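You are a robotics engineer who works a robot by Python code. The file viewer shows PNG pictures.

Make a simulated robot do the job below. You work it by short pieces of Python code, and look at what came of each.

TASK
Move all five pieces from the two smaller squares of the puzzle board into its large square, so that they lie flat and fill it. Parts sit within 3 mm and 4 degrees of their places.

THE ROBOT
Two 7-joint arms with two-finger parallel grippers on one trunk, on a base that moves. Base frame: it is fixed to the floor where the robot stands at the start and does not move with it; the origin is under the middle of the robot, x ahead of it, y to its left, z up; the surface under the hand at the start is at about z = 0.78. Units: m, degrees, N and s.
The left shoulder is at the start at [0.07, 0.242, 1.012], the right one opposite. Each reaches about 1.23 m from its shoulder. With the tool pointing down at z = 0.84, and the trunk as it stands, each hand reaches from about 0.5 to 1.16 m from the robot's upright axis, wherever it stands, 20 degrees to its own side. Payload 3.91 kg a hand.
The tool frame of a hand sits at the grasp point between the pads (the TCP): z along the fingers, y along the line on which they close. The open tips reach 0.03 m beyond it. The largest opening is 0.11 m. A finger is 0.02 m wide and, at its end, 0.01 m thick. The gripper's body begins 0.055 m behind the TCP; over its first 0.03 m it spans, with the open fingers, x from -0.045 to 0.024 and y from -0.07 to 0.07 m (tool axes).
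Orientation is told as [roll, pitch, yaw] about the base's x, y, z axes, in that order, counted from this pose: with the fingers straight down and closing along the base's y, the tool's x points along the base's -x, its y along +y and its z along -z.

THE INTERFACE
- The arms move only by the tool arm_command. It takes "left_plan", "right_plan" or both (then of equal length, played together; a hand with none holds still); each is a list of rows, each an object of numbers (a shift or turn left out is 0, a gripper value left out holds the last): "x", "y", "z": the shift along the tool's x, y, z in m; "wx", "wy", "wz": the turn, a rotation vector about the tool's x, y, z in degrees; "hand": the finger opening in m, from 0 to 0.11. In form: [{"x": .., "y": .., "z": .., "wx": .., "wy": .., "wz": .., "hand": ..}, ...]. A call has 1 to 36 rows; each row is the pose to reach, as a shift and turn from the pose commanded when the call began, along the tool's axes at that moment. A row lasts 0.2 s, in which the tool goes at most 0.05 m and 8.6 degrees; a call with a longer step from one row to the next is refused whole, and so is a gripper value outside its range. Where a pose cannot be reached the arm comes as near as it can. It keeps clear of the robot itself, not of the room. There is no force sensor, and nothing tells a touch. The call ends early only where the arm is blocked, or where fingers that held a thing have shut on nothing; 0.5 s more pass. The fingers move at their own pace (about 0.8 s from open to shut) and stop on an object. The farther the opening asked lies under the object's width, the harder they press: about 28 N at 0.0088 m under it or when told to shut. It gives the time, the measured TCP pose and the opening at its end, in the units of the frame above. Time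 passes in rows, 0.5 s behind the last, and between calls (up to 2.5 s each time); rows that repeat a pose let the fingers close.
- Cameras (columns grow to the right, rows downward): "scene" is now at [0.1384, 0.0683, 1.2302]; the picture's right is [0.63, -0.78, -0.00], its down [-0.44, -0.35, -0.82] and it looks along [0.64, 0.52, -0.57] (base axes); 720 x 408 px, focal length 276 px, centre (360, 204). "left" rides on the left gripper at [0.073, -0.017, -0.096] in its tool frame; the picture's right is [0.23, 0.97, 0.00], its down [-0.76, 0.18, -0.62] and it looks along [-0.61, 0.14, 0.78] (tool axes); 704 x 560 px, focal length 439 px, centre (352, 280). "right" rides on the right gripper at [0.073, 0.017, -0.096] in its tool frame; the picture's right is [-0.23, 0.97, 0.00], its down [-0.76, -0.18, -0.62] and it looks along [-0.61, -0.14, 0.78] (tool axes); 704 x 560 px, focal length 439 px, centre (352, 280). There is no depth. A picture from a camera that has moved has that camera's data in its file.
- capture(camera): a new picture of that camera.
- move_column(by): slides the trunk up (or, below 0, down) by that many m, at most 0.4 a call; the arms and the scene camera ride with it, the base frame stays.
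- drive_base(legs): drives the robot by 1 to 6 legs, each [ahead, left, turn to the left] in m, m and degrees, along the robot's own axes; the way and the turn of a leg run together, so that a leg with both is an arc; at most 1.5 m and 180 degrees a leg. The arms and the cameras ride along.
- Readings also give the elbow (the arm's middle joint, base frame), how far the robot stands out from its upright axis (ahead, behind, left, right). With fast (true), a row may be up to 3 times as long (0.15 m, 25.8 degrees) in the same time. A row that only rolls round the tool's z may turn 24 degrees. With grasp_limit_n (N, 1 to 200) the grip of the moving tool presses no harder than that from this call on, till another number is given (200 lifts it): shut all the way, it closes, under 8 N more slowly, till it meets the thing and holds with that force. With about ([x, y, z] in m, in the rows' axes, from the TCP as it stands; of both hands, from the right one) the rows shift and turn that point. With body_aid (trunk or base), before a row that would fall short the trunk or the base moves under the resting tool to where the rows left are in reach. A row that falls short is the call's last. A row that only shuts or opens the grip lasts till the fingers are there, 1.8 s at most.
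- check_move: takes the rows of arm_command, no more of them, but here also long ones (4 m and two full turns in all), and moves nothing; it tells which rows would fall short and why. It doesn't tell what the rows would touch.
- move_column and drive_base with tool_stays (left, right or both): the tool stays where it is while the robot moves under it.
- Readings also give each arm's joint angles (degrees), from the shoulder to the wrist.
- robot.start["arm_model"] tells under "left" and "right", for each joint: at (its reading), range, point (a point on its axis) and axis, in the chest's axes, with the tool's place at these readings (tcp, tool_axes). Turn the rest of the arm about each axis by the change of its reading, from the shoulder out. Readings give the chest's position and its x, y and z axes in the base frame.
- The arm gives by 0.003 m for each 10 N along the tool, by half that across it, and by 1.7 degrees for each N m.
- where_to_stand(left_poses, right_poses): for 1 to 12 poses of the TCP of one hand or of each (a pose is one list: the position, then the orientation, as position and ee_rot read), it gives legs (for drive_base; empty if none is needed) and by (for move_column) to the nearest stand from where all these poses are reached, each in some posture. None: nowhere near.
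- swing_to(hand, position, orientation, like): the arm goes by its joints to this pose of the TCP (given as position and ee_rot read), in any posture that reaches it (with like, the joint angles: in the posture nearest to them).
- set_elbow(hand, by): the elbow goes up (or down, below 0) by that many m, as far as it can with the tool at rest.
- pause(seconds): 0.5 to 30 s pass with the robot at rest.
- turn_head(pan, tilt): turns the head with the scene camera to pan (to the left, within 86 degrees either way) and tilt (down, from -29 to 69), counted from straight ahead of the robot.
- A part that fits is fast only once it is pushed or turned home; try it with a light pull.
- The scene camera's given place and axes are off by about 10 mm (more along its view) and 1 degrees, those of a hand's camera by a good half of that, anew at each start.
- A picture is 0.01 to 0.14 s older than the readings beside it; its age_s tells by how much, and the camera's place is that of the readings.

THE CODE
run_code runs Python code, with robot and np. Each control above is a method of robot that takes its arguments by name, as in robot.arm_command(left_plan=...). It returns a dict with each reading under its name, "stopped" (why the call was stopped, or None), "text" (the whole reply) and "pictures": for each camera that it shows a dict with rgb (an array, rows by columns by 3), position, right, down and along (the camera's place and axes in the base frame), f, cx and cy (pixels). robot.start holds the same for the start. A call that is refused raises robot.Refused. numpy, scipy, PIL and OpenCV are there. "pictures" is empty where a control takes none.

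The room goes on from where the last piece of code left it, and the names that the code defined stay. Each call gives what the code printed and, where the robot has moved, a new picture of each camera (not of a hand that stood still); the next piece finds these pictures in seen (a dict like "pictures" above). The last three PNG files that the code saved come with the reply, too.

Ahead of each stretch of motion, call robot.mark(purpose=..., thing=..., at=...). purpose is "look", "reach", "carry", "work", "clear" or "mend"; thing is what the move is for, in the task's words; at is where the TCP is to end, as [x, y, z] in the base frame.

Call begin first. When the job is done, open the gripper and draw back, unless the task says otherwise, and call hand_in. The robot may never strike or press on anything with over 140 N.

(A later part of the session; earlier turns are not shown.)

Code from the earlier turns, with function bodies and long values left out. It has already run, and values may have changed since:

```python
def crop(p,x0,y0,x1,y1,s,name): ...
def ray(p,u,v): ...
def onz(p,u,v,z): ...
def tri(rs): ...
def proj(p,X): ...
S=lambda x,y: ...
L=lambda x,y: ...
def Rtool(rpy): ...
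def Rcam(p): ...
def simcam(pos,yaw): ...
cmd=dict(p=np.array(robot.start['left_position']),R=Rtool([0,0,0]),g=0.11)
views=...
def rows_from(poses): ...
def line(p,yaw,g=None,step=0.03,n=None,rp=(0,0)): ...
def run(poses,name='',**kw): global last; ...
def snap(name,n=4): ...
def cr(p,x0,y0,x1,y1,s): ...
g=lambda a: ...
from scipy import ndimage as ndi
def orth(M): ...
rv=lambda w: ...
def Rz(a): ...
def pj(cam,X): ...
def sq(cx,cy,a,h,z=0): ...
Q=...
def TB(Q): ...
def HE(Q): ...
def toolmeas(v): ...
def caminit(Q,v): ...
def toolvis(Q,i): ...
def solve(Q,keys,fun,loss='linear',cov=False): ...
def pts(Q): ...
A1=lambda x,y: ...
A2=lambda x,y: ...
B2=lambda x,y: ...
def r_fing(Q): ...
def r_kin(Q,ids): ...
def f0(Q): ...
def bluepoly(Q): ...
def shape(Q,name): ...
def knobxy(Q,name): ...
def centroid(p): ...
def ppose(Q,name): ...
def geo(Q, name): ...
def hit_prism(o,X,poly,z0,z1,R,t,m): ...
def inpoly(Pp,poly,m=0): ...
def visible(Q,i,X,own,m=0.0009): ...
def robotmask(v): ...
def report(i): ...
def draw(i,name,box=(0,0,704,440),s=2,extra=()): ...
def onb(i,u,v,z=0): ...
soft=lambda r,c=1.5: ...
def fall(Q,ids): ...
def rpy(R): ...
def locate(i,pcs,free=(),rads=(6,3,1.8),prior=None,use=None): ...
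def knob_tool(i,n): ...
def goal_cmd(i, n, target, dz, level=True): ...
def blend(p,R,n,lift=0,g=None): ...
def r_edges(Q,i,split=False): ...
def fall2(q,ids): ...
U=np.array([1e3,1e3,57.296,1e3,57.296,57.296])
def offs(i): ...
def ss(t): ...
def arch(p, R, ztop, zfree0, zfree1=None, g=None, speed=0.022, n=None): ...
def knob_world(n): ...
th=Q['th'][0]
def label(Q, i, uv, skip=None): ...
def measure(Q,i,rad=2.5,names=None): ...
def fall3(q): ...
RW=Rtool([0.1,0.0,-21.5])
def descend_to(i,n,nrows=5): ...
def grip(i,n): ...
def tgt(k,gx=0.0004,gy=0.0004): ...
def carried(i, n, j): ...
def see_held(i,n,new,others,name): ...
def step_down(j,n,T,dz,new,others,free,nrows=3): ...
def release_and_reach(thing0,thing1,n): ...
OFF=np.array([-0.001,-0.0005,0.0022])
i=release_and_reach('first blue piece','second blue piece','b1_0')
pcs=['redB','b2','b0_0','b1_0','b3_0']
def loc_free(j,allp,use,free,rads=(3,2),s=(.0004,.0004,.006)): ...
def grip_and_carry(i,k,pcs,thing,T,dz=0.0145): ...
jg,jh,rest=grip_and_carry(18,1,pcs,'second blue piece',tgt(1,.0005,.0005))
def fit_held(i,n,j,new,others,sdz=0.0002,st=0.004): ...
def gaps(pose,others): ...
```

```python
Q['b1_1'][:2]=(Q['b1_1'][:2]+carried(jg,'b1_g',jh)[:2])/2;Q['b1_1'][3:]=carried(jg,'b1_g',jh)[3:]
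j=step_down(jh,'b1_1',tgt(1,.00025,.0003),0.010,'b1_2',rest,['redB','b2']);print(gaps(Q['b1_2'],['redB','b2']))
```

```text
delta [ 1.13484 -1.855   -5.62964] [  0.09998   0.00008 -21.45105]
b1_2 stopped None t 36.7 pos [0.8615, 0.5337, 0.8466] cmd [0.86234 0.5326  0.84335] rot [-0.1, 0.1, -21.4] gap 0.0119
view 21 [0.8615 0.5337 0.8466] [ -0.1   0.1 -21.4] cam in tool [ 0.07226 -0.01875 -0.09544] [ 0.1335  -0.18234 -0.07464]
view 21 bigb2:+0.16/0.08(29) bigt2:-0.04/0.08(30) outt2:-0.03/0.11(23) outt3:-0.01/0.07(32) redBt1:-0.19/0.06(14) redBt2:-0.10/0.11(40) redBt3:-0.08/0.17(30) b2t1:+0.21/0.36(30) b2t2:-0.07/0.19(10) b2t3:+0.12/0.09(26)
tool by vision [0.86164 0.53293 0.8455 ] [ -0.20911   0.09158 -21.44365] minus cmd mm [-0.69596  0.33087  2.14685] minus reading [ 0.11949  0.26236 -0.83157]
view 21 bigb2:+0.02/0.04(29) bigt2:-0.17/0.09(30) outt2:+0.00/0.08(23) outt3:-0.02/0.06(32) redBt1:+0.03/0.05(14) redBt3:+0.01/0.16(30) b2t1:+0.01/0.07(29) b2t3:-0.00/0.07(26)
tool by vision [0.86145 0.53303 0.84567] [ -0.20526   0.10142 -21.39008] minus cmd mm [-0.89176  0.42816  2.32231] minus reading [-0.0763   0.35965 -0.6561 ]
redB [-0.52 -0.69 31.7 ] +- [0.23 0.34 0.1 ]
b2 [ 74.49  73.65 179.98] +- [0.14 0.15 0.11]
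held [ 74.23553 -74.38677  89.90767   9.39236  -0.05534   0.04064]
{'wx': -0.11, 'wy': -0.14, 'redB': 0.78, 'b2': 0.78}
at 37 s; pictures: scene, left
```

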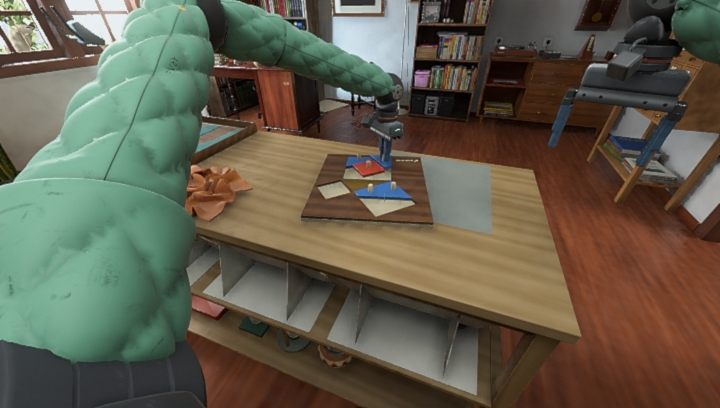

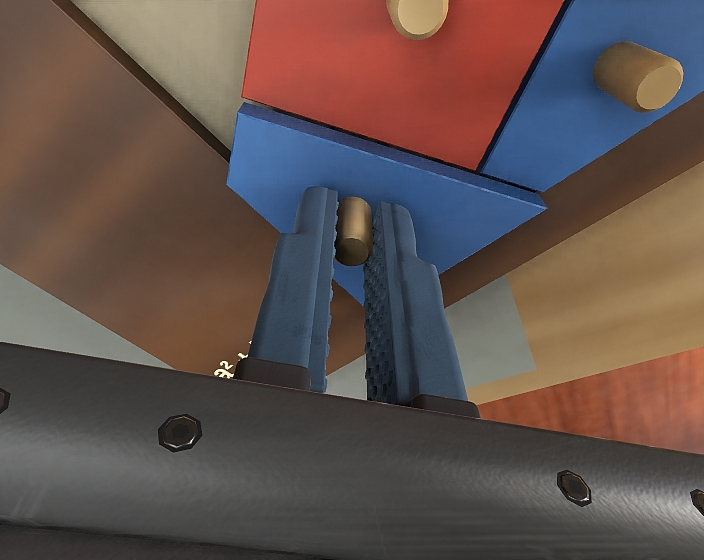

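```python
j=step_down(j,'b1_2',tgt(1,.0004,.0004),0.004,'b1_3',rest,['redB','b2']);print(gaps(Q['b1_3'],['redB','b2']))
def slip(i,j):
    a,b=[views[k]['pic']['avg'][190:275,335:372] for k in(i,j)];f=lambda im:((im[...,0]-im[...,2])>0)
    return np.array(ndi.center_of_mass(f(b)))-np.array(ndi.center_of_mass(f(a)))
print('slip px',slip(jg,j))
if Q['b1_3'][3]<0.0058 and np.abs(slip(jh,j)).max()<1:
    j=step_down(j,'b1_3',tgt(1,.0001,.0001),0.0,'b1_4',rest,['redB','b2']);print(gaps(Q['b1_4'],['redB','b2']),slip(jh,j))
draw(j,'a.png')
```

```text
delta [-0.61858  0.15277 -5.39252] [  0.09998   0.00008 -21.45105]
b1_3 stopped None t 37.7 pos [0.8599, 0.533, 0.8397] cmd [0.86172 0.53275 0.83796] rot [-0.1, 0.1, -21.4] gap 0.0119
view 22 [0.8599 0.533  0.8397] [ -0.1   0.1 -21.4] cam in tool [ 0.07277 -0.01745 -0.09604] [ 0.08269 -0.12767 -0.05169]
view 22 bigb2:+0.10/0.14(30) bigt2:-0.16/0.10(31) outt2:-0.05/0.12(18) outt3:+0.20/0.19(32) redBt1:-0.00/0.06(17) redBt3:+0.06/0.17(32) b2t1:-0.05/0.13(33) b2t3:-0.18/0.08(22)
tool by vision [0.86009 0.53247 0.83982] [ -0.19654   0.11962 -21.49174] minus cmd mm [-1.62928 -0.28799  1.86058] minus reading [ 0.18229 -0.22448  0.10332]
view 22 bigb2:+0.03/0.06(30) bigt2:-0.19/0.11(31) outt2:-0.03/0.07(18) outt3:-0.00/0.06(33) redBt1:+0.01/0.06(16) redBt3:+0.03/0.17(32) b2t1:-0.01/0.04(32) b2t3:-0.01/0.06(22)
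tool by vision [0.86    0.53261 0.83983] [ -0.22373   0.09816 -21.39964] minus cmd mm [-1.71788 -0.14195  1.86853] minus reading [ 0.09369 -0.07844  0.11128]
redB [-0.55 -0.7  31.83] +- [0.23 0.34 0.09]
b2 [ 74.33  73.96 179.93] +- [0.15 0.15 0.12]
held [ 72.79208 -73.94774  89.89815   3.54513  -0.06862   0.05389]
{'wx': 1.32, 'wy': 0.3, 'redB': -0.44, 'b2': 0.06}
slip px [-0.14247  0.10606]
delta [ 1.24405  0.49305 -3.54613] [  0.09998   0.00008 -21.45105]
b1_4 stopped None t 38.6 pos [0.8607, 0.5342, 0.8369] cmd [0.86297 0.53325 0.83441] rot [0.0, 0.2, -21.4] gap 0.0119
view 23 [0.8607 0.5342 0.8369] [  0.    0.2 -21.4] cam in tool [ 0.07326 -0.01837 -0.09534] [ 0.12974 -0.13632 -0.09191]
view 23 bigb2:+0.03/0.06(31) bigt2:-0.21/0.11(32) outt2:-0.03/0.07(16) outt3:-0.01/0.05(31) redBt1:-0.00/0.08(17) redBt3:+0.04/0.19(33) b2t1:-0.03/0.04(33) b2t3:-0.01/0.08(23)
tool by vision [0.86073 0.5326  0.8369 ] [ -0.13448   0.20923 -21.40009] minus cmd mm [-2.23988 -0.65121  2.4869 ] minus reading [ 0.41522 -0.94659  0.33306]
view 23 bigb2:+0.03/0.04(31) bigt2:-0.22/0.13(31) outt2:-0.02/0.06(16) outt3:-0.00/0.06(31) redBt1:+0.01/0.09(17) redBt3:+0.05/0.19(30) b2t1:-0.01/0.04(33) b2t3:+0.01/0.08(23)
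tool by vision [0.86075 0.53265 0.83689] [ -0.1488    0.21294 -21.38558] minus cmd mm [-2.2171  -0.59968  2.48012] minus reading [ 0.43799 -0.89506  0.32628]
redB [-0.53 -0.69 31.86] +- [0.23 0.34 0.1 ]
b2 [ 74.32  74.03 179.94] +- [0.15 0.15 0.12]
held [ 73.43776 -74.20857  89.91222   0.61242   0.06835   0.05867]
{'wx': 0.7, 'wy': 0.04, 'redB': 0.11, 'b2': 0.67} [ 0.0225  -0.01539]
at 39 s; pictures: scene, left, a.png
```

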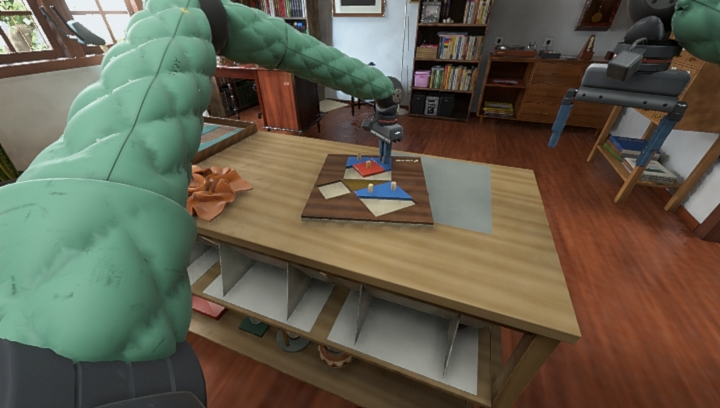

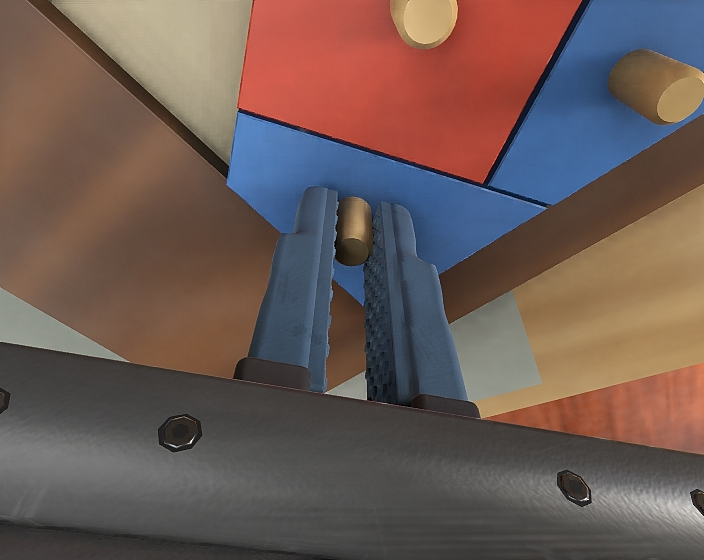

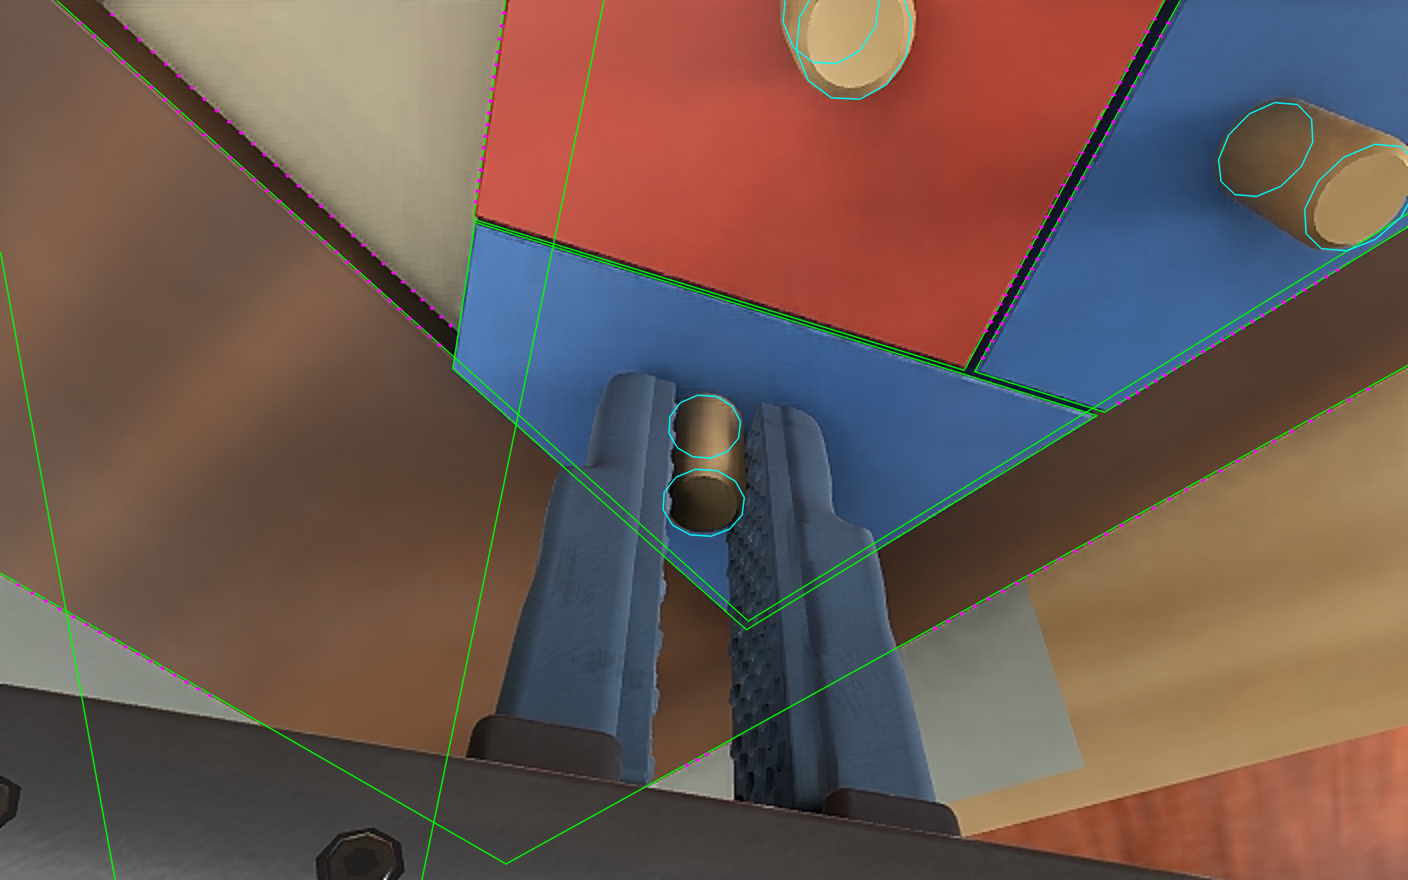

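```python
p,R=goal_cmd(j,'b1_4',np.r_[tgt(1,.0001,.0001)[:2],Q['b1_4'][2]],0.0,level=False)
run([(p,R,None)],'seat');Q['b1']=tgt(1,.0002,.0002)
i=release_and_reach('second blue piece','third blue piece','b0_0')
pcs=['redB','b2','b1','b0_0','b3_0']
locate(i,pcs,use=pcs+['mid'],rads=(7,4));loc_free(i,pcs,pcs+['mid'],['b0_0','b3_0','redB']);print(knob_tool(i,'b0_0')*1e3);draw(i,'a.png')
```

```text
seat stopped None t 39.0 pos [0.8608, 0.5342, 0.8369] cmd [0.86352 0.53369 0.8338 ] rot [0.1, 0.3, -21.4] gap 0.0119
release stopped None t 39.8 pos [0.8626, 0.5324, 0.8362] cmd [0.86352 0.53369 0.8338 ] rot [-0.3, -0.1, -21.4] gap 0.0342
at b0_0 stopped None t 42.5 pos [0.6907, 0.4633, 0.8393] cmd [0.69143 0.4629  0.83403] rot [0.0, 0.3, -21.4] gap 0.0342
view 24 [0.6907 0.4633 0.8393] [  0.    0.3 -21.4] cam in tool [ 0.07124 -0.01902 -0.09543] [ 0.05681 -0.28248 -0.12189]
view 24 bigt1:-0.08/0.69(40) bigb2:+0.20/0.02(3) bigt2:-0.59/0.00(2) smallt1:+0.35/0.05(16) smallb2:+0.17/0.07(35) smallt2:-0.03/0.07(36) trit0:+0.02/0.11(37) trit1:+0.13/0.12(31) trit2:+0.05/0.06(43) redBb0:+0.44/0.15(24) redBt0:+0.28/0.09(24) redBb1:+0.18/0.07(6) redBt1:+0.07/0.10(3) b2t1:-0.18/0.03(13) b0_0t1:-0.01/0.08(28) b0_0t2:-0.17/0.06(13) b0_0b3:-0.18/0.07(23) b0_0t3:-0.02/0.79(20) b3_0b0:-0.11/0.06(21) b3_0t0:-0.01/0.57(20) b3_0t1:+0.33/0.08(16) b3_0t2:+0.08/0.02(6) midt0:+0.17/0.07(36) midb1:+0.01/0.06(46) midt1:+0.10/0.22(46) midb2:-0.36/0.04(9) midt2:-0.56/0.06(9)
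tool by vision [0.69067 0.4617  0.83876] [  0.0169    0.25554 -21.36446] minus cmd mm [-0.75887 -1.19628  4.72304] minus reading [-0.53544 -0.28512 -0.29727]
view 24 bigt1:-0.00/0.03(38) bigb2:+0.03/0.02(3) smallt1:+0.08/0.05(16) smallb2:+0.15/0.08(35) smallt2:-0.06/0.10(36) trit0:+0.09/0.14(37) trit1:-0.10/0.14(31) trit2:+0.01/0.03(43) redBb0:+0.04/0.03(24) redBt0:-0.14/0.07(24) redBb1:+0.03/0.05(6) redBt1:-0.19/0.10(3) b2t1:+0.20/0.05(13) b0_0t1:-0.01/0.08(28) b0_0t2:+0.06/0.06(13) b0_0b3:-0.04/0.04(23) b0_0t3:+0.11/0.07(18) b3_0b0:+0.04/0.05(21) b3_0t0:+0.13/0.55(20) b3_0t1:+0.05/0.03(16) b3_0t2:+0.13/0.02(6) midt0:+0.04/0.06(36) midb1:-0.01/0.07(46) midt1:+0.05/0.22(46) midb2:-0.07/0.04(9) midt2:-0.25/0.05(9)
tool by vision [0.69075 0.46184 0.83876] [ -0.06748   0.26365 -21.3548 ] minus cmd mm [-0.67381 -1.05871  4.72297] minus reading [-0.45038 -0.14754 -0.29734]
b0_0 [-169.75  -56.02    0.03] +- [0.04 0.05 0.04]
b3_0 [-169.59  -56.56  270.  ] +- [0.06 0.09 0.07]
redB [-0.89 -0.49 31.76] +- [0.08 0.06 0.1 ]
[ 0.25695  0.5426  37.02405]
at 42 s; pictures: scene, left, a.png
```

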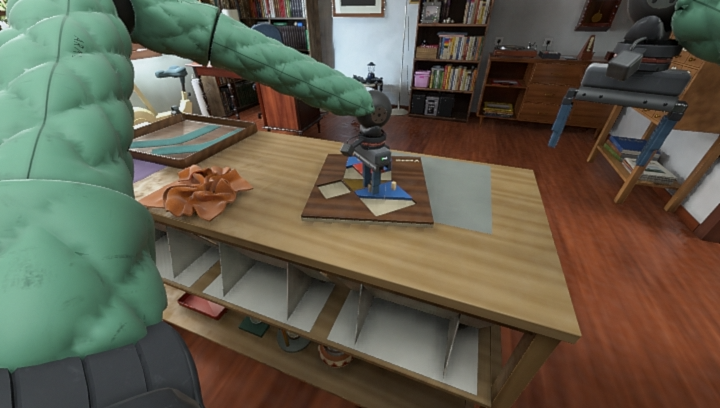

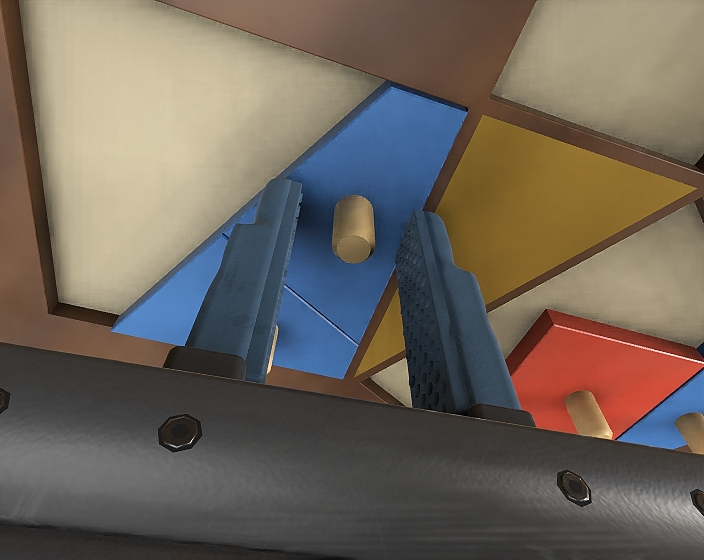

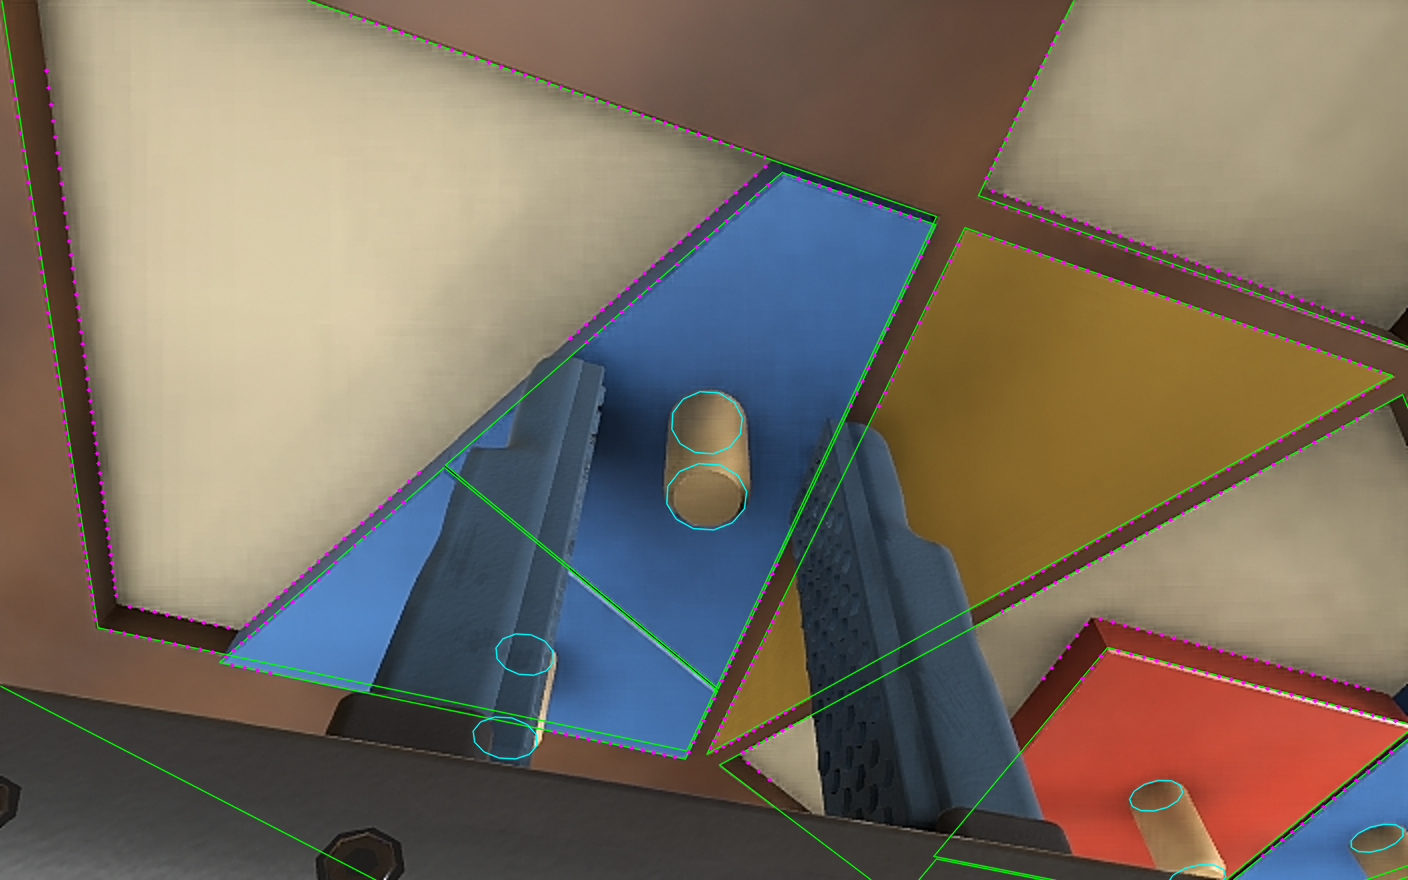

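```python
jg,jh,rest=grip_and_carry(i,0,pcs,'third blue piece',tgt(0,.0002,.0002),dz=0.0135)
loc_free(jh,rest+['b0_1'],rest+['mid'],['redB','b2','b1','b3_0']);print('rigid',carried(jg,'b0_g',jh)*U)
fit_held(jg,'b0_g',jh,'b0_1',rest);draw(jh,'a.png');print(slip(jg,jh),gaps(Q['b0_1'],['redB','b1']),gaps(tgt(0,0,0),['redB','b1']))
```

```text
knob in tool [ 0.25695  0.5426  37.02405]
grip stopped None t 44.0 pos [0.6922, 0.4625, 0.8359] cmd [0.69163 0.46341 0.83201] rot [0.0, 0.2, -21.4] gap 0.0118
view 25 [0.6922 0.4625 0.8359] [  0.    0.2 -21.4] cam in tool [ 0.07477 -0.01725 -0.09554] [-0.0056  -0.12765 -0.19171]
view 25 bigt1:-0.03/0.04(37) smallt1:+0.14/0.07(16) smallb2:+0.13/0.08(35) smallt2:-0.06/0.10(36) trit0:+0.07/0.19(37) trit1:-0.13/0.11(18) trit2:+0.01/0.03(39) redBb0:+0.06/0.03(24) redBt0:-0.16/0.05(24) redBb1:+0.07/0.04(11) redBt1:-0.18/0.10(9) b2t1:+0.18/0.04(12) b0_gt1:+0.03/0.06(14) b0_gt2:-0.06/0.06(13) b0_gb3:+0.01/0.05(37) b0_gt3:-0.03/0.10(35) b3_0b0:+0.04/0.05(23) b3_0t0:+0.08/0.63(24) b3_0t1:+0.06/0.03(16) b3_0t2:+0.08/0.10(6) midt0:+0.04/0.04(37) midb1:-0.03/0.07(38) midt1:+0.11/0.24(37) midb2:-0.10/0.04(9) midt2:-0.27/0.05(9)
tool by vision [0.69097 0.46241 0.836  ] [ -0.05059   0.19965 -21.40093] minus cmd mm [-0.65518 -0.99503  3.98474] minus reading [-0.36204 -0.31567  0.32242]
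b0_g [-169.53  -56.56    0.18] +- [0.04 0.05 0.04]
[-0.16032 -0.26204 34.26117]
over place stopped None t 46.7 pos [0.7795, 0.5011, 0.8508] cmd [0.78106 0.50151 0.84762] rot [0.0, 0.3, -21.4] gap 0.0118
view 26 [0.7795 0.5011 0.8508] [  0.    0.3 -21.4] cam in tool [ 0.07169 -0.01705 -0.09593] [ 0.0756  -0.27985 -0.08733]
view 26 bigb0:+0.43/0.02(4) bigt0:+0.37/0.02(4) bigt1:-0.36/0.17(37) trit1:+0.11/0.03(32) trit2:-0.06/0.08(47) outt2:+0.02/0.04(14) outt3:-0.09/0.05(30) redBb0:-0.03/0.04(36) redBt0:+0.06/0.07(35) b2b1:+0.63/0.05(6) b2t1:+0.13/0.08(41) b2t3:+0.30/0.03(12) b1t0:+0.02/0.04(13) b3_0t1:-0.15/0.12(28) b3_0t2:-0.10/0.77(10) b3_0b3:-0.01/0.06(32) b3_0t3:-0.13/0.12(33) midt3:+0.21/0.06(17)
tool by vision [0.78017 0.50069 0.85034] [ -0.04678   0.16001 -21.42794] minus cmd mm [-0.89358 -0.81876  2.72161] minus reading [ 0.01938 -0.08438 -0.46081]
view 26 bigb0:+0.06/0.02(4) bigt0:-0.02/0.03(4) bigt1:-0.32/0.17(37) trit1:+0.12/0.03(32) trit2:-0.10/0.08(47) outt2:-0.06/0.06(14) outt3:-0.04/0.05(30) redBb0:-0.03/0.04(36) redBt0:+0.08/0.07(35) b2b1:+0.23/0.01(6) b2t1:-0.07/0.16(40) b2t3:+0.03/0.06(12) b1t0:+0.00/0.04(13) b3_0t1:-0.01/0.05(28) b3_0t2:+0.17/0.76(10) b3_0b3:+0.04/0.04(32) b3_0t3:-0.13/0.04(33) midt3:+0.23/0.07(17)
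tool by vision [0.78016 0.50064 0.85026] [ -0.01863   0.12556 -21.42954] minus cmd mm [-0.89662 -0.87051  2.64253] minus reading [ 0.01633 -0.13614 -0.53988]
redB [-0.87 -0.52 31.76] +- [0.34 0.21 0.05]
b2 [ 74.28  73.7  180.18] +- [0.12 0.19 0.09]
b1 [ 74.08 -74.05  90.  ] +- [0.22 0.4  0.22]
b3_0 [-169.74  -56.62  270.09] +- [0.06 0.08 0.07]
rigid [-74.0251  -73.90372   0.14661  14.34264  -0.04221  -0.06873]
view 26 bigb0:-0.12/0.03(4) bigt0:-0.20/0.02(4) bigt1:-0.32/0.17(37) trit1:+0.12/0.04(32) trit2:-0.10/0.07(47) outt2:-0.08/0.06(14) outt3:-0.03/0.05(30) redBb0:+0.03/0.03(36) redBt0:+0.01/0.07(35) b2t1:-0.02/0.15(40) b2t3:+0.03/0.06(12) b1t0:+0.01/0.04(13) b3_0t1:-0.03/0.04(28) b3_0t2:+0.19/0.13(10) b3_0t3:-0.12/0.04(33) b0_1t0:+0.07/0.04(9) b0_1t1:-0.03/0.06(14) b0_1b2:+0.10/0.06(13) b0_1t2:-0.25/0.10(13) b0_1b3:+0.01/0.04(37) b0_1t3:-0.12/0.03(37) midt3:+0.24/0.09(18)
tool by vision [0.78017 0.50062 0.85023] [ -0.0122    0.11194 -21.43559] minus cmd mm [-0.89261 -0.8872   2.61253] minus reading [ 0.02034 -0.15282 -0.56989]
b0_1 [-74.18 -73.9    0.13  14.54  -0.1    0.17] +- [0.05 0.04 0.06 0.11 0.14 0.13]
knob in tool [-0.07449 -0.3284  34.03891]
[0.09675 0.02203] {'wx': -0.1, 'wy': 0.35, 'redB': -0.24, 'b1': 0.89} {'wx': 0.0, 'wy': 0.0, 'redB': 0.03, 'b1': 1.22}
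at 47 s; pictures: scene, left, a.png
```

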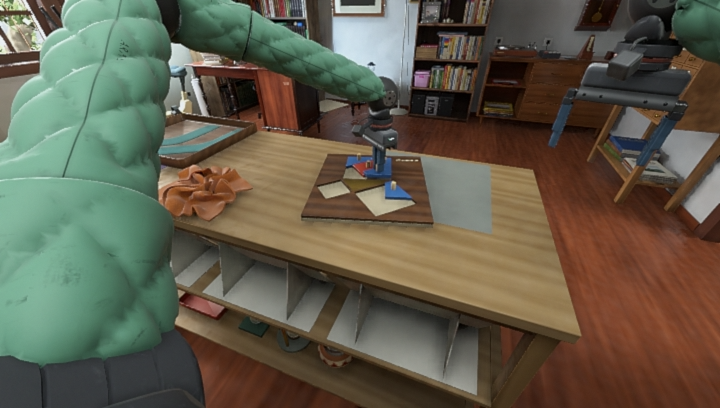

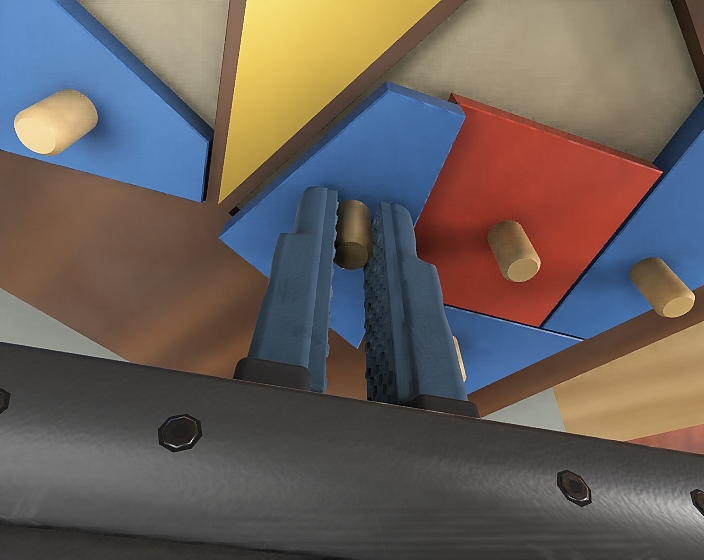

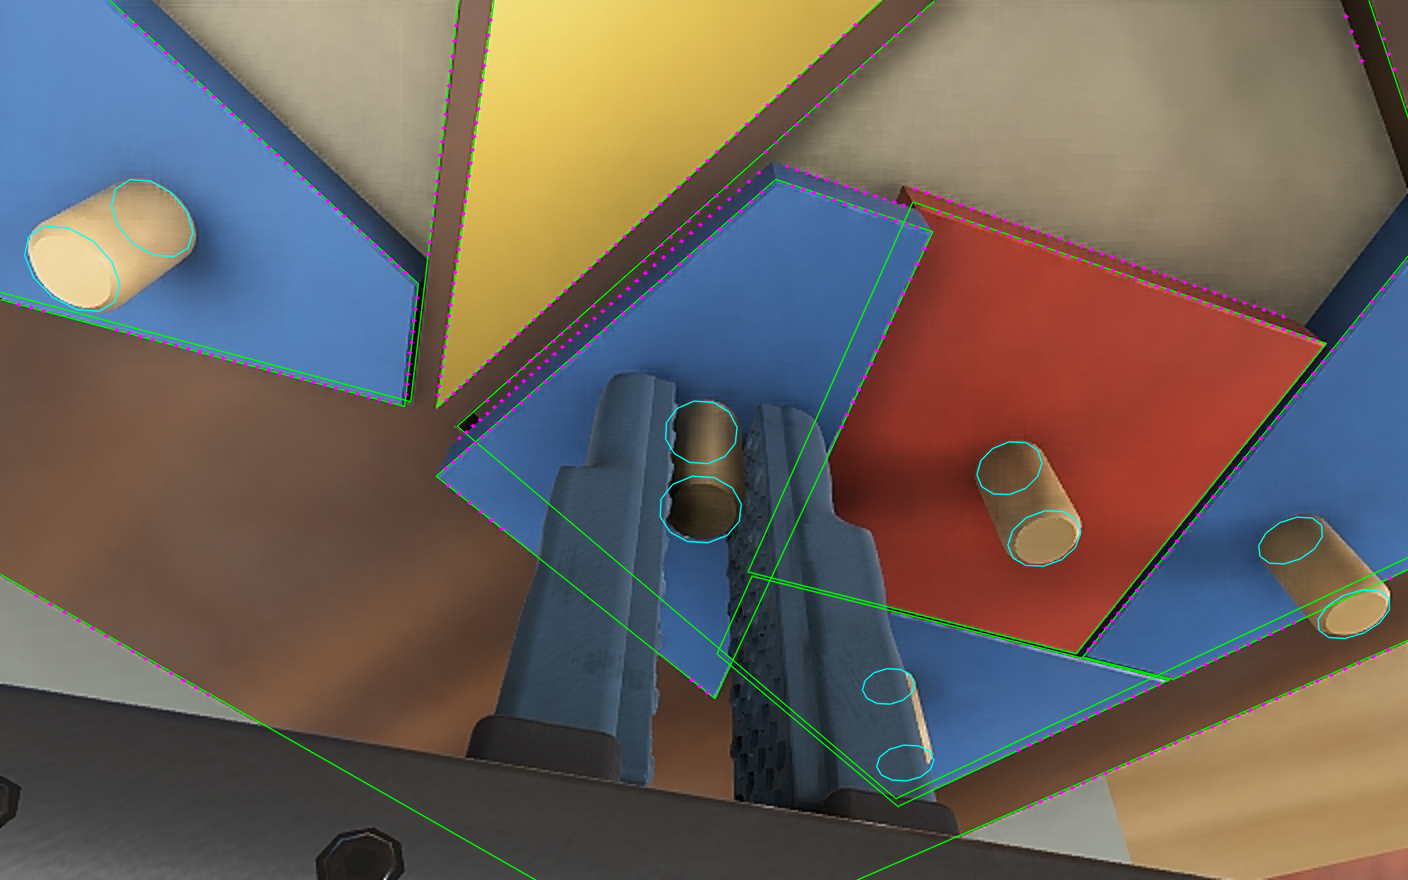

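```python
Q['b0_1'][:2]=(Q['b0_1'][:2]+carried(jg,'b0_g',jh)[:2])/2;Q['b0_1'][3:]=carried(jg,'b0_g',jh)[3:]
fr=['redB','b2','b1','b3_0']
j=step_down(jh,'b0_1',tgt(0,.0001,.0001),0.0086,'b0_2',rest,fr);print(gaps(Q['b0_2'],['redB','b1']),slip(jh,j))
```

```text
delta [ 0.19981 -0.22594 -5.71228] [  0.10014  -0.00048 -21.80937]
b0_2 stopped None t 47.5 pos [0.7783, 0.4996, 0.8434] cmd [0.78126 0.50128 0.84191] rot [0.0, 0.3, -21.9] gap 0.0118
view 27 [0.7783 0.4996 0.8434] [  0.    0.3 -21.9] cam in tool [ 0.07176 -0.01711 -0.09553] [ 0.14954 -0.21717 -0.14173]
view 27 bigt1:-0.23/0.17(15) trit1:+0.00/0.05(34) trit2:-0.04/0.06(50) outt2:-0.06/0.04(10) outt3:-0.10/0.05(28) redBb0:-0.03/0.06(37) redBt0:+0.08/0.11(37) b2b1:+0.11/0.02(4) b2t1:-0.06/0.15(38) b2t3:+0.01/0.03(11) b1t0:+0.02/0.04(14) b3_0t1:+0.02/0.04(27) b3_0t2:+0.21/0.85(10) b3_0b3:+0.04/0.05(35) b3_0t3:-0.08/0.03(36)
tool by vision [0.77927 0.49993 0.84419] [ -0.04355   0.13547 -21.52475] minus cmd mm [-1.98907 -1.34968  2.285  ] minus reading [0.40531 0.68193 1.01559]
view 27 bigt1:-0.25/0.16(15) trit1:+0.01/0.06(34) trit2:-0.04/0.05(50) outt2:-0.08/0.04(10) outt3:-0.04/0.05(28) redBb0:-0.02/0.06(37) redBt0:+0.10/0.10(37) b2b1:+0.32/0.01(4) b2t1:-0.08/0.16(38) b2t3:+0.00/0.04(11) b1t0:-0.01/0.04(14) b3_0t1:+0.01/0.05(27) b3_0t2:+0.08/0.71(9) b3_0b3:+0.05/0.04(35) b3_0t3:-0.16/0.05(36)
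tool by vision [0.77928 0.49991 0.84418] [ -0.03096   0.12375 -21.53482] minus cmd mm [-1.98299 -1.37433  2.27146] minus reading [0.41139 0.65729 1.00204]
redB [-0.85 -0.55 31.74] +- [0.34 0.23 0.05]
b2 [ 74.33  73.6  180.18] +- [0.16 0.23 0.11]
b1 [ 74.12 -74.05  89.99] +- [0.21 0.4  0.22]
b3_0 [-169.7   -56.56  270.05] +- [0.06 0.08 0.07]
held [-75.31788 -73.96668   0.03478   8.25804  -0.05078  -0.05945]
{'wx': -1.12, 'wy': 0.28, 'redB': 0.78, 'b1': 2.01} [-0.04558 -0.03116]
at 47 s; pictures: scene, left
```

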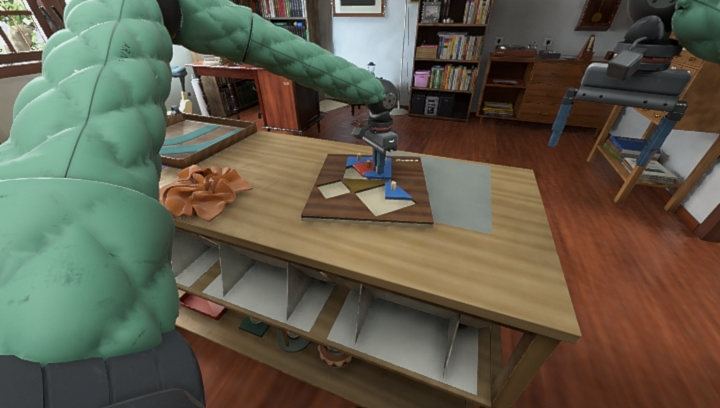

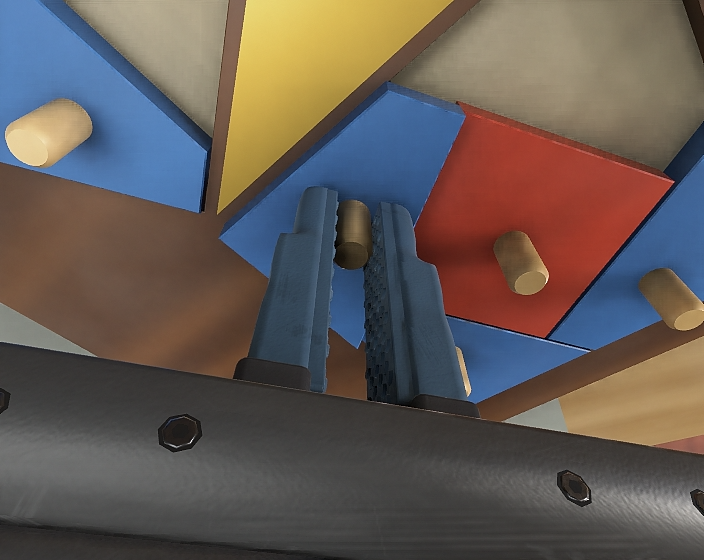

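```python
def after(j,n,new,others,free):
    v=snap(new);j2=len(views)-1;Q['c%d'%j2]=caminit(Q,v);Q[new]=carried(j,n,j2)
    locate(j2,others+[new],use=others+['mid'],rads=(7,3));Q[new]=carried(j,n,j2)
    loc_free(j2,others+[new],others+['mid'],free);Q[new]=carried(j,n,j2);print('held',Q[new]*U);return j2
p,R=goal_cmd(j,'b0_2',np.r_[tgt(0,.0008,.00045)[:2],Q['b0_2'][2]],0.0042,level=False);a=cmd['p'].copy()
run([(np.r_[p[:2],a[2]+s*(p[2]-a[2])],R,None) for s in(0.03,0.2,0.65,1)],'b0 in')
j=after(j,'b0_2','b0_3',rest,fr);print(gaps(Q['b0_3'],['redB','b1']),slip(jh,j));draw(j,'a.png')
```

```text
b0 in stopped None t 48.6 pos [0.7817, 0.502, 0.8429] cmd [0.78273 0.50245 0.83785] rot [-0.1, 0.2, -21.9] gap 0.0118
view 28 [0.7817 0.502  0.8429] [ -0.1   0.2 -21.9] cam in tool [ 0.07241 -0.01901 -0.09551] [ 0.2043  -0.21925 -0.1269 ]
view 28 bigt1:-0.45/0.25(30) trit1:+0.08/0.06(33) trit2:-0.15/0.08(49) outt2:-0.08/0.05(10) outt3:-0.14/0.05(29) redBb0:-0.04/0.08(38) redBt0:+0.01/0.09(38) b2b1:-0.06/0.02(3) b2t1:-0.02/0.21(38) b2t3:-0.09/0.04(11) b1t0:+0.20/0.03(14) b3_0t1:-0.03/0.06(26) b3_0t2:+0.13/0.09(10) b3_0b3:+0.00/0.03(33) b3_0t3:-0.18/0.08(34) midt3:+0.28/0.11(18)
tool by vision [0.78148 0.501   0.84232] [ -0.22244   0.04828 -21.90776] minus cmd mm [-1.24969 -1.44245  4.47486] minus reading [-0.12703  0.14124 -0.35017]
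view 28 bigt1:-0.48/0.26(27) trit1:+0.11/0.04(33) trit2:-0.09/0.08(49) outt2:-0.05/0.04(10) outt3:-0.03/0.04(29) redBb0:-0.01/0.07(38) redBt0:+0.01/0.08(38) b2b1:+0.31/0.01(3) b2t1:-0.04/0.15(38) b2t3:+0.01/0.04(11) b1t0:+0.02/0.04(14) b1t1:+0.00/0.02(14) b3_0t1:+0.01/0.05(26) b3_0t2:+0.01/0.10(10) b3_0b3:+0.06/0.02(33) b3_0t3:-0.25/0.06(34) midt3:+0.23/0.10(18)
tool by vision [0.78148 0.50101 0.84241] [ -0.21703   0.0829  -21.89778] minus cmd mm [-1.24692 -1.43264  4.56384] minus reading [-0.12426  0.15105 -0.26119]
redB [-0.86 -0.54 31.71] +- [0.34 0.23 0.05]
b2 [ 74.47  73.62 180.09] +- [0.16 0.22 0.11]
b1 [ 74.29 -74.01  89.93] +- [0.19 0.19 0.2 ]
b3_0 [-169.68  -56.62  270.11] +- [0.06 0.08 0.07]
held [-73.22103 -74.21278  -0.32769   6.49357  -0.19014   0.07121]
{'wx': 1.03, 'wy': -0.39, 'redB': -1.19, 'b1': 0.69} [ 0.10359 -0.02144]
at 49 s; pictures: scene, a.png
```

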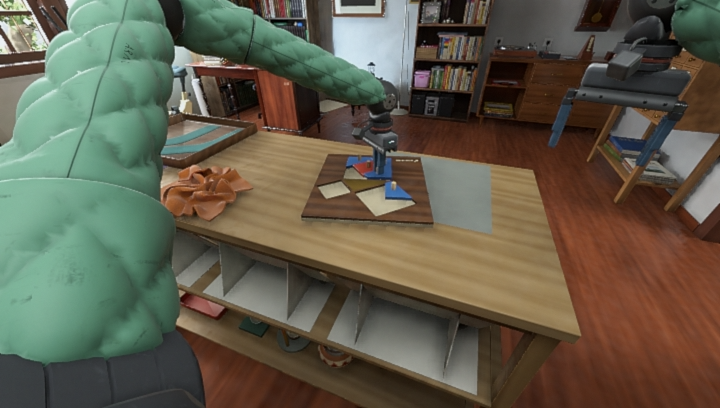

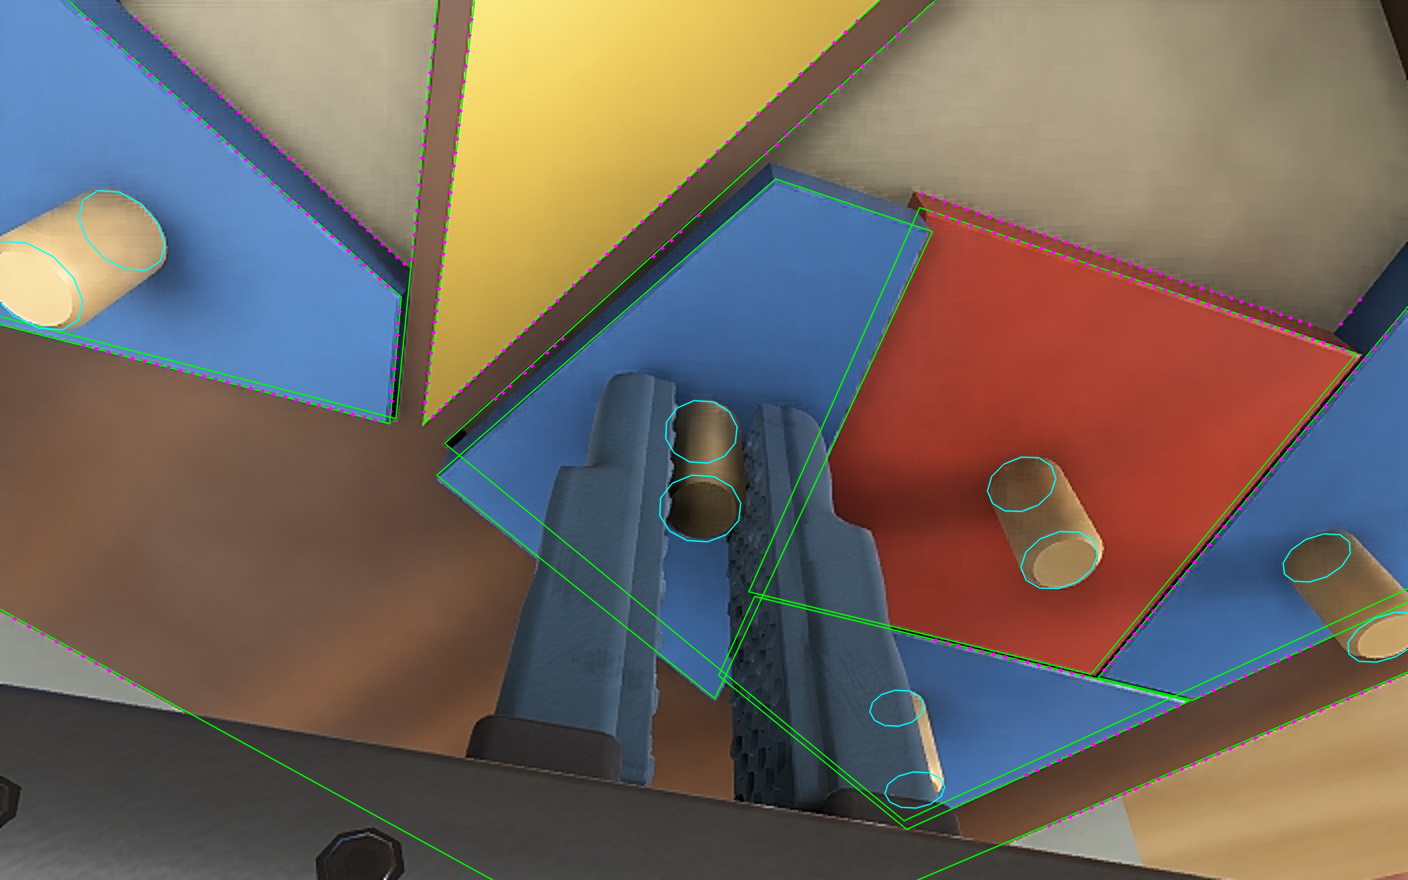

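```python
p,R=goal_cmd(j,'b0_3',tgt(0,.0005,.0005),Q['b0_3'][3],level=False);print((p-cmd['p'])*1e3)
run(blend(p,R,2),'b0 adjust')
Q['redB'][:2]+=0.0012*np.array([np.cos(th),np.sin(th)])
j=after(j,'b0_3','b0_4',rest,fr);print(gaps(Q['b0_4'],['redB','b1']),slip(jh,j));draw(j,'a.png')
```

```text
[-0.96142  0.08538  0.00001]
b0 adjust stopped None t 49.2 pos [0.7814, 0.5023, 0.8425] cmd [0.78176 0.50253 0.83785] rot [-0.3, 0.0, -21.5] gap 0.0118
view 29 [0.7814 0.5023 0.8425] [ -0.3   0.  -21.5] cam in tool [ 0.07326 -0.01807 -0.09451] [ 0.16367 -0.13758 -0.14638]
view 29 bigt1:-0.57/0.29(27) trit1:+0.09/0.04(33) trit2:-0.10/0.09(49) outt2:-0.04/0.03(9) outt3:-0.09/0.04(29) redBb0:+0.02/0.13(38) redBt0:+0.03/0.10(38) b2b1:+0.11/0.02(3) b2t1:-0.39/0.03(3) b2t3:-0.02/0.03(11) b1t0:+0.08/0.05(14) b3_0t1:-0.02/0.05(26) b3_0t2:-0.01/0.60(10) b3_0b3:+0.01/0.03(33) b3_0t3:-0.18/0.06(35) midt3:+0.24/0.10(18)
tool by vision [0.78131 0.50125 0.84195] [ -0.22355   0.05887 -21.77926] minus cmd mm [-0.45227 -1.27834  4.10205] minus reading [ 0.24918 -0.53377  0.20175]
view 29 bigt1:-0.46/0.31(28) trit1:+0.11/0.04(33) trit2:-0.10/0.12(49) outt2:+0.04/0.03(9) outt3:-0.04/0.05(29) redBb0:-0.01/0.05(38) redBt0:+0.05/0.08(38) b2b1:+0.13/0.01(3) b2t1:-0.66/0.03(3) b2t3:+0.01/0.04(11) b1t0:+0.01/0.05(14) b1t1:+0.02/0.02(14) b3_0t1:+0.01/0.05(26) b3_0t2:-0.03/0.10(9) b3_0b3:+0.07/0.03(34) b3_0t3:-0.22/0.05(35) midt3:+0.23/0.09(18)
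tool by vision [0.7813  0.50126 0.84197] [ -0.21934   0.0515  -21.75625] minus cmd mm [-0.46611 -1.26892  4.12363] minus reading [ 0.23534 -0.52435  0.22333]
redB [ 0.14  0.12 31.65] +- [0.34 0.23 0.05]
b2 [ 74.42  73.54 180.14] +- [0.19 0.33 0.16]
b1 [ 74.37 -73.94  89.91] +- [0.19 0.19 0.2 ]
b3_0 [-169.66  -56.65  270.14] +- [0.06 0.09 0.07]
held [-73.12262 -73.98464  -0.18625   6.05381  -0.21758   0.05455]
{'wx': 1.12, 'wy': 0.02, 'redB': 0.0, 'b1': 0.58} [0.1391  0.00009]
at 49 s; pictures: scene, a.png
```

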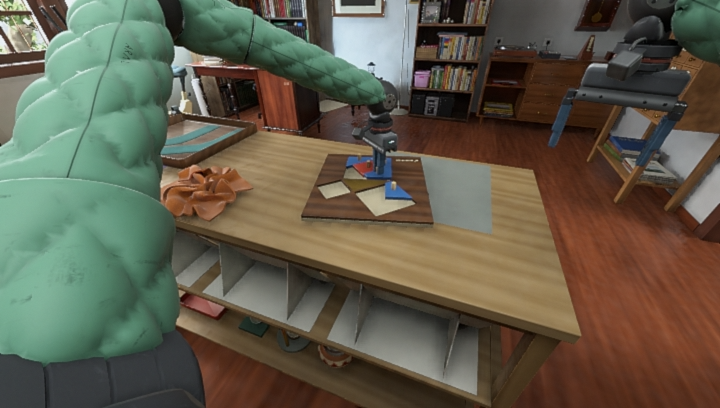

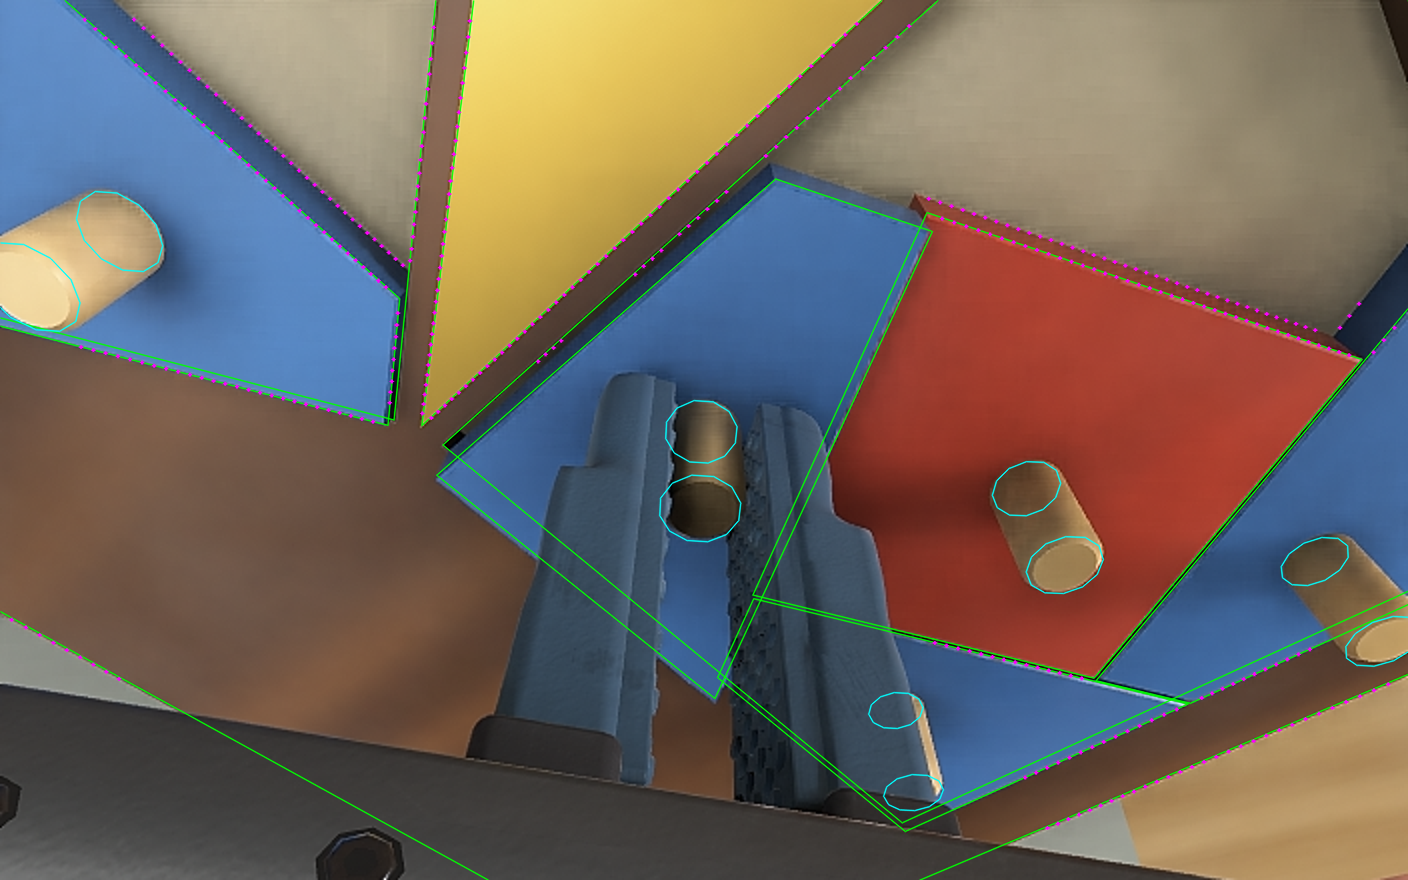

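```python
p,R=goal_cmd(j,'b0_4',np.r_[tgt(0,.0008,.0006)[:2],-0.001],0.0028,level=False);print((p-cmd['p'])*1e3)
run(blend(p,R,3),'b0 down')
j=after(j,'b0_4','b0_5',rest,fr);print(gaps(Q['b0_5'],['redB','b1']),slip(jh,j))
```

```text
[-0.56194  0.09218 -3.25387]
b0 down stopped None t 50.0 pos [0.7792, 0.5013, 0.8365] cmd [0.7812  0.50262 0.83459] rot [-0.2, 0.0, -21.3] gap 0.0118
view 30 [0.7792 0.5013 0.8365] [ -0.2   0.  -21.3] cam in tool [ 0.07162 -0.01678 -0.09644] [ 0.05074 -0.05546  0.00193]
view 30 bigt1:-0.11/0.20(14) trit1:+0.05/0.03(35) trit2:-0.04/0.07(52) outt2:+0.03/0.03(4) outt3:-0.14/0.04(24) redBb0:-0.01/0.06(38) redBt0:+0.01/0.10(38) b2t3:+0.02/0.04(12) b1t0:+0.09/0.03(14) b3_0t1:-0.01/0.03(27) b3_0t2:-0.06/1.00(10) b3_0b3:+0.03/0.04(35) b3_0t3:-0.20/0.06(37) midt3:+0.29/0.09(19)
tool by vision [0.78045 0.50132 0.83728] [ -0.29455   0.17378 -21.42704] minus cmd mm [-0.75137 -1.30701  2.68742] minus reading [0.60967 0.21394 0.58673]
view 30 bigt1:-0.13/0.20(14) trit1:+0.11/0.04(36) trit2:-0.01/0.08(52) outt2:+0.01/0.03(4) outt3:-0.01/0.05(24) redBb0:-0.02/0.06(38) redBt0:+0.04/0.09(38) b2t1:+0.00/0.14(2) b2t3:-0.00/0.02(12) b1t0:-0.00/0.04(14) b3_0t1:+0.01/0.03(27) b3_0t2:-0.01/0.07(7) b3_0b3:+0.07/0.03(36) b3_0t3:-0.24/0.07(37) midt3:+0.27/0.13(20)
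tool by vision [0.78053 0.5012  0.83716] [ -0.25315   0.11394 -21.42163] minus cmd mm [-0.67661 -1.42473  2.56282] minus reading [0.68443 0.09622 0.46213]
redB [ 0.21  0.01 31.65] +- [0.34 0.23 0.05]
b2 [ 74.52  73.55 180.09] +- [0.21 0.33 0.19]
b1 [ 74.48 -73.94  89.89] +- [0.22 0.4  0.22]
b3_0 [-169.63  -56.64  270.09] +- [0.06 0.08 0.07]
held [-73.61158 -73.71942   0.14866   1.23909  -0.18659   0.11642]
{'wx': 0.44, 'wy': 0.53, 'redB': 0.31, 'b1': 0.78} [0.15889 0.01211]
at 50 s; pictures: scene, left
```

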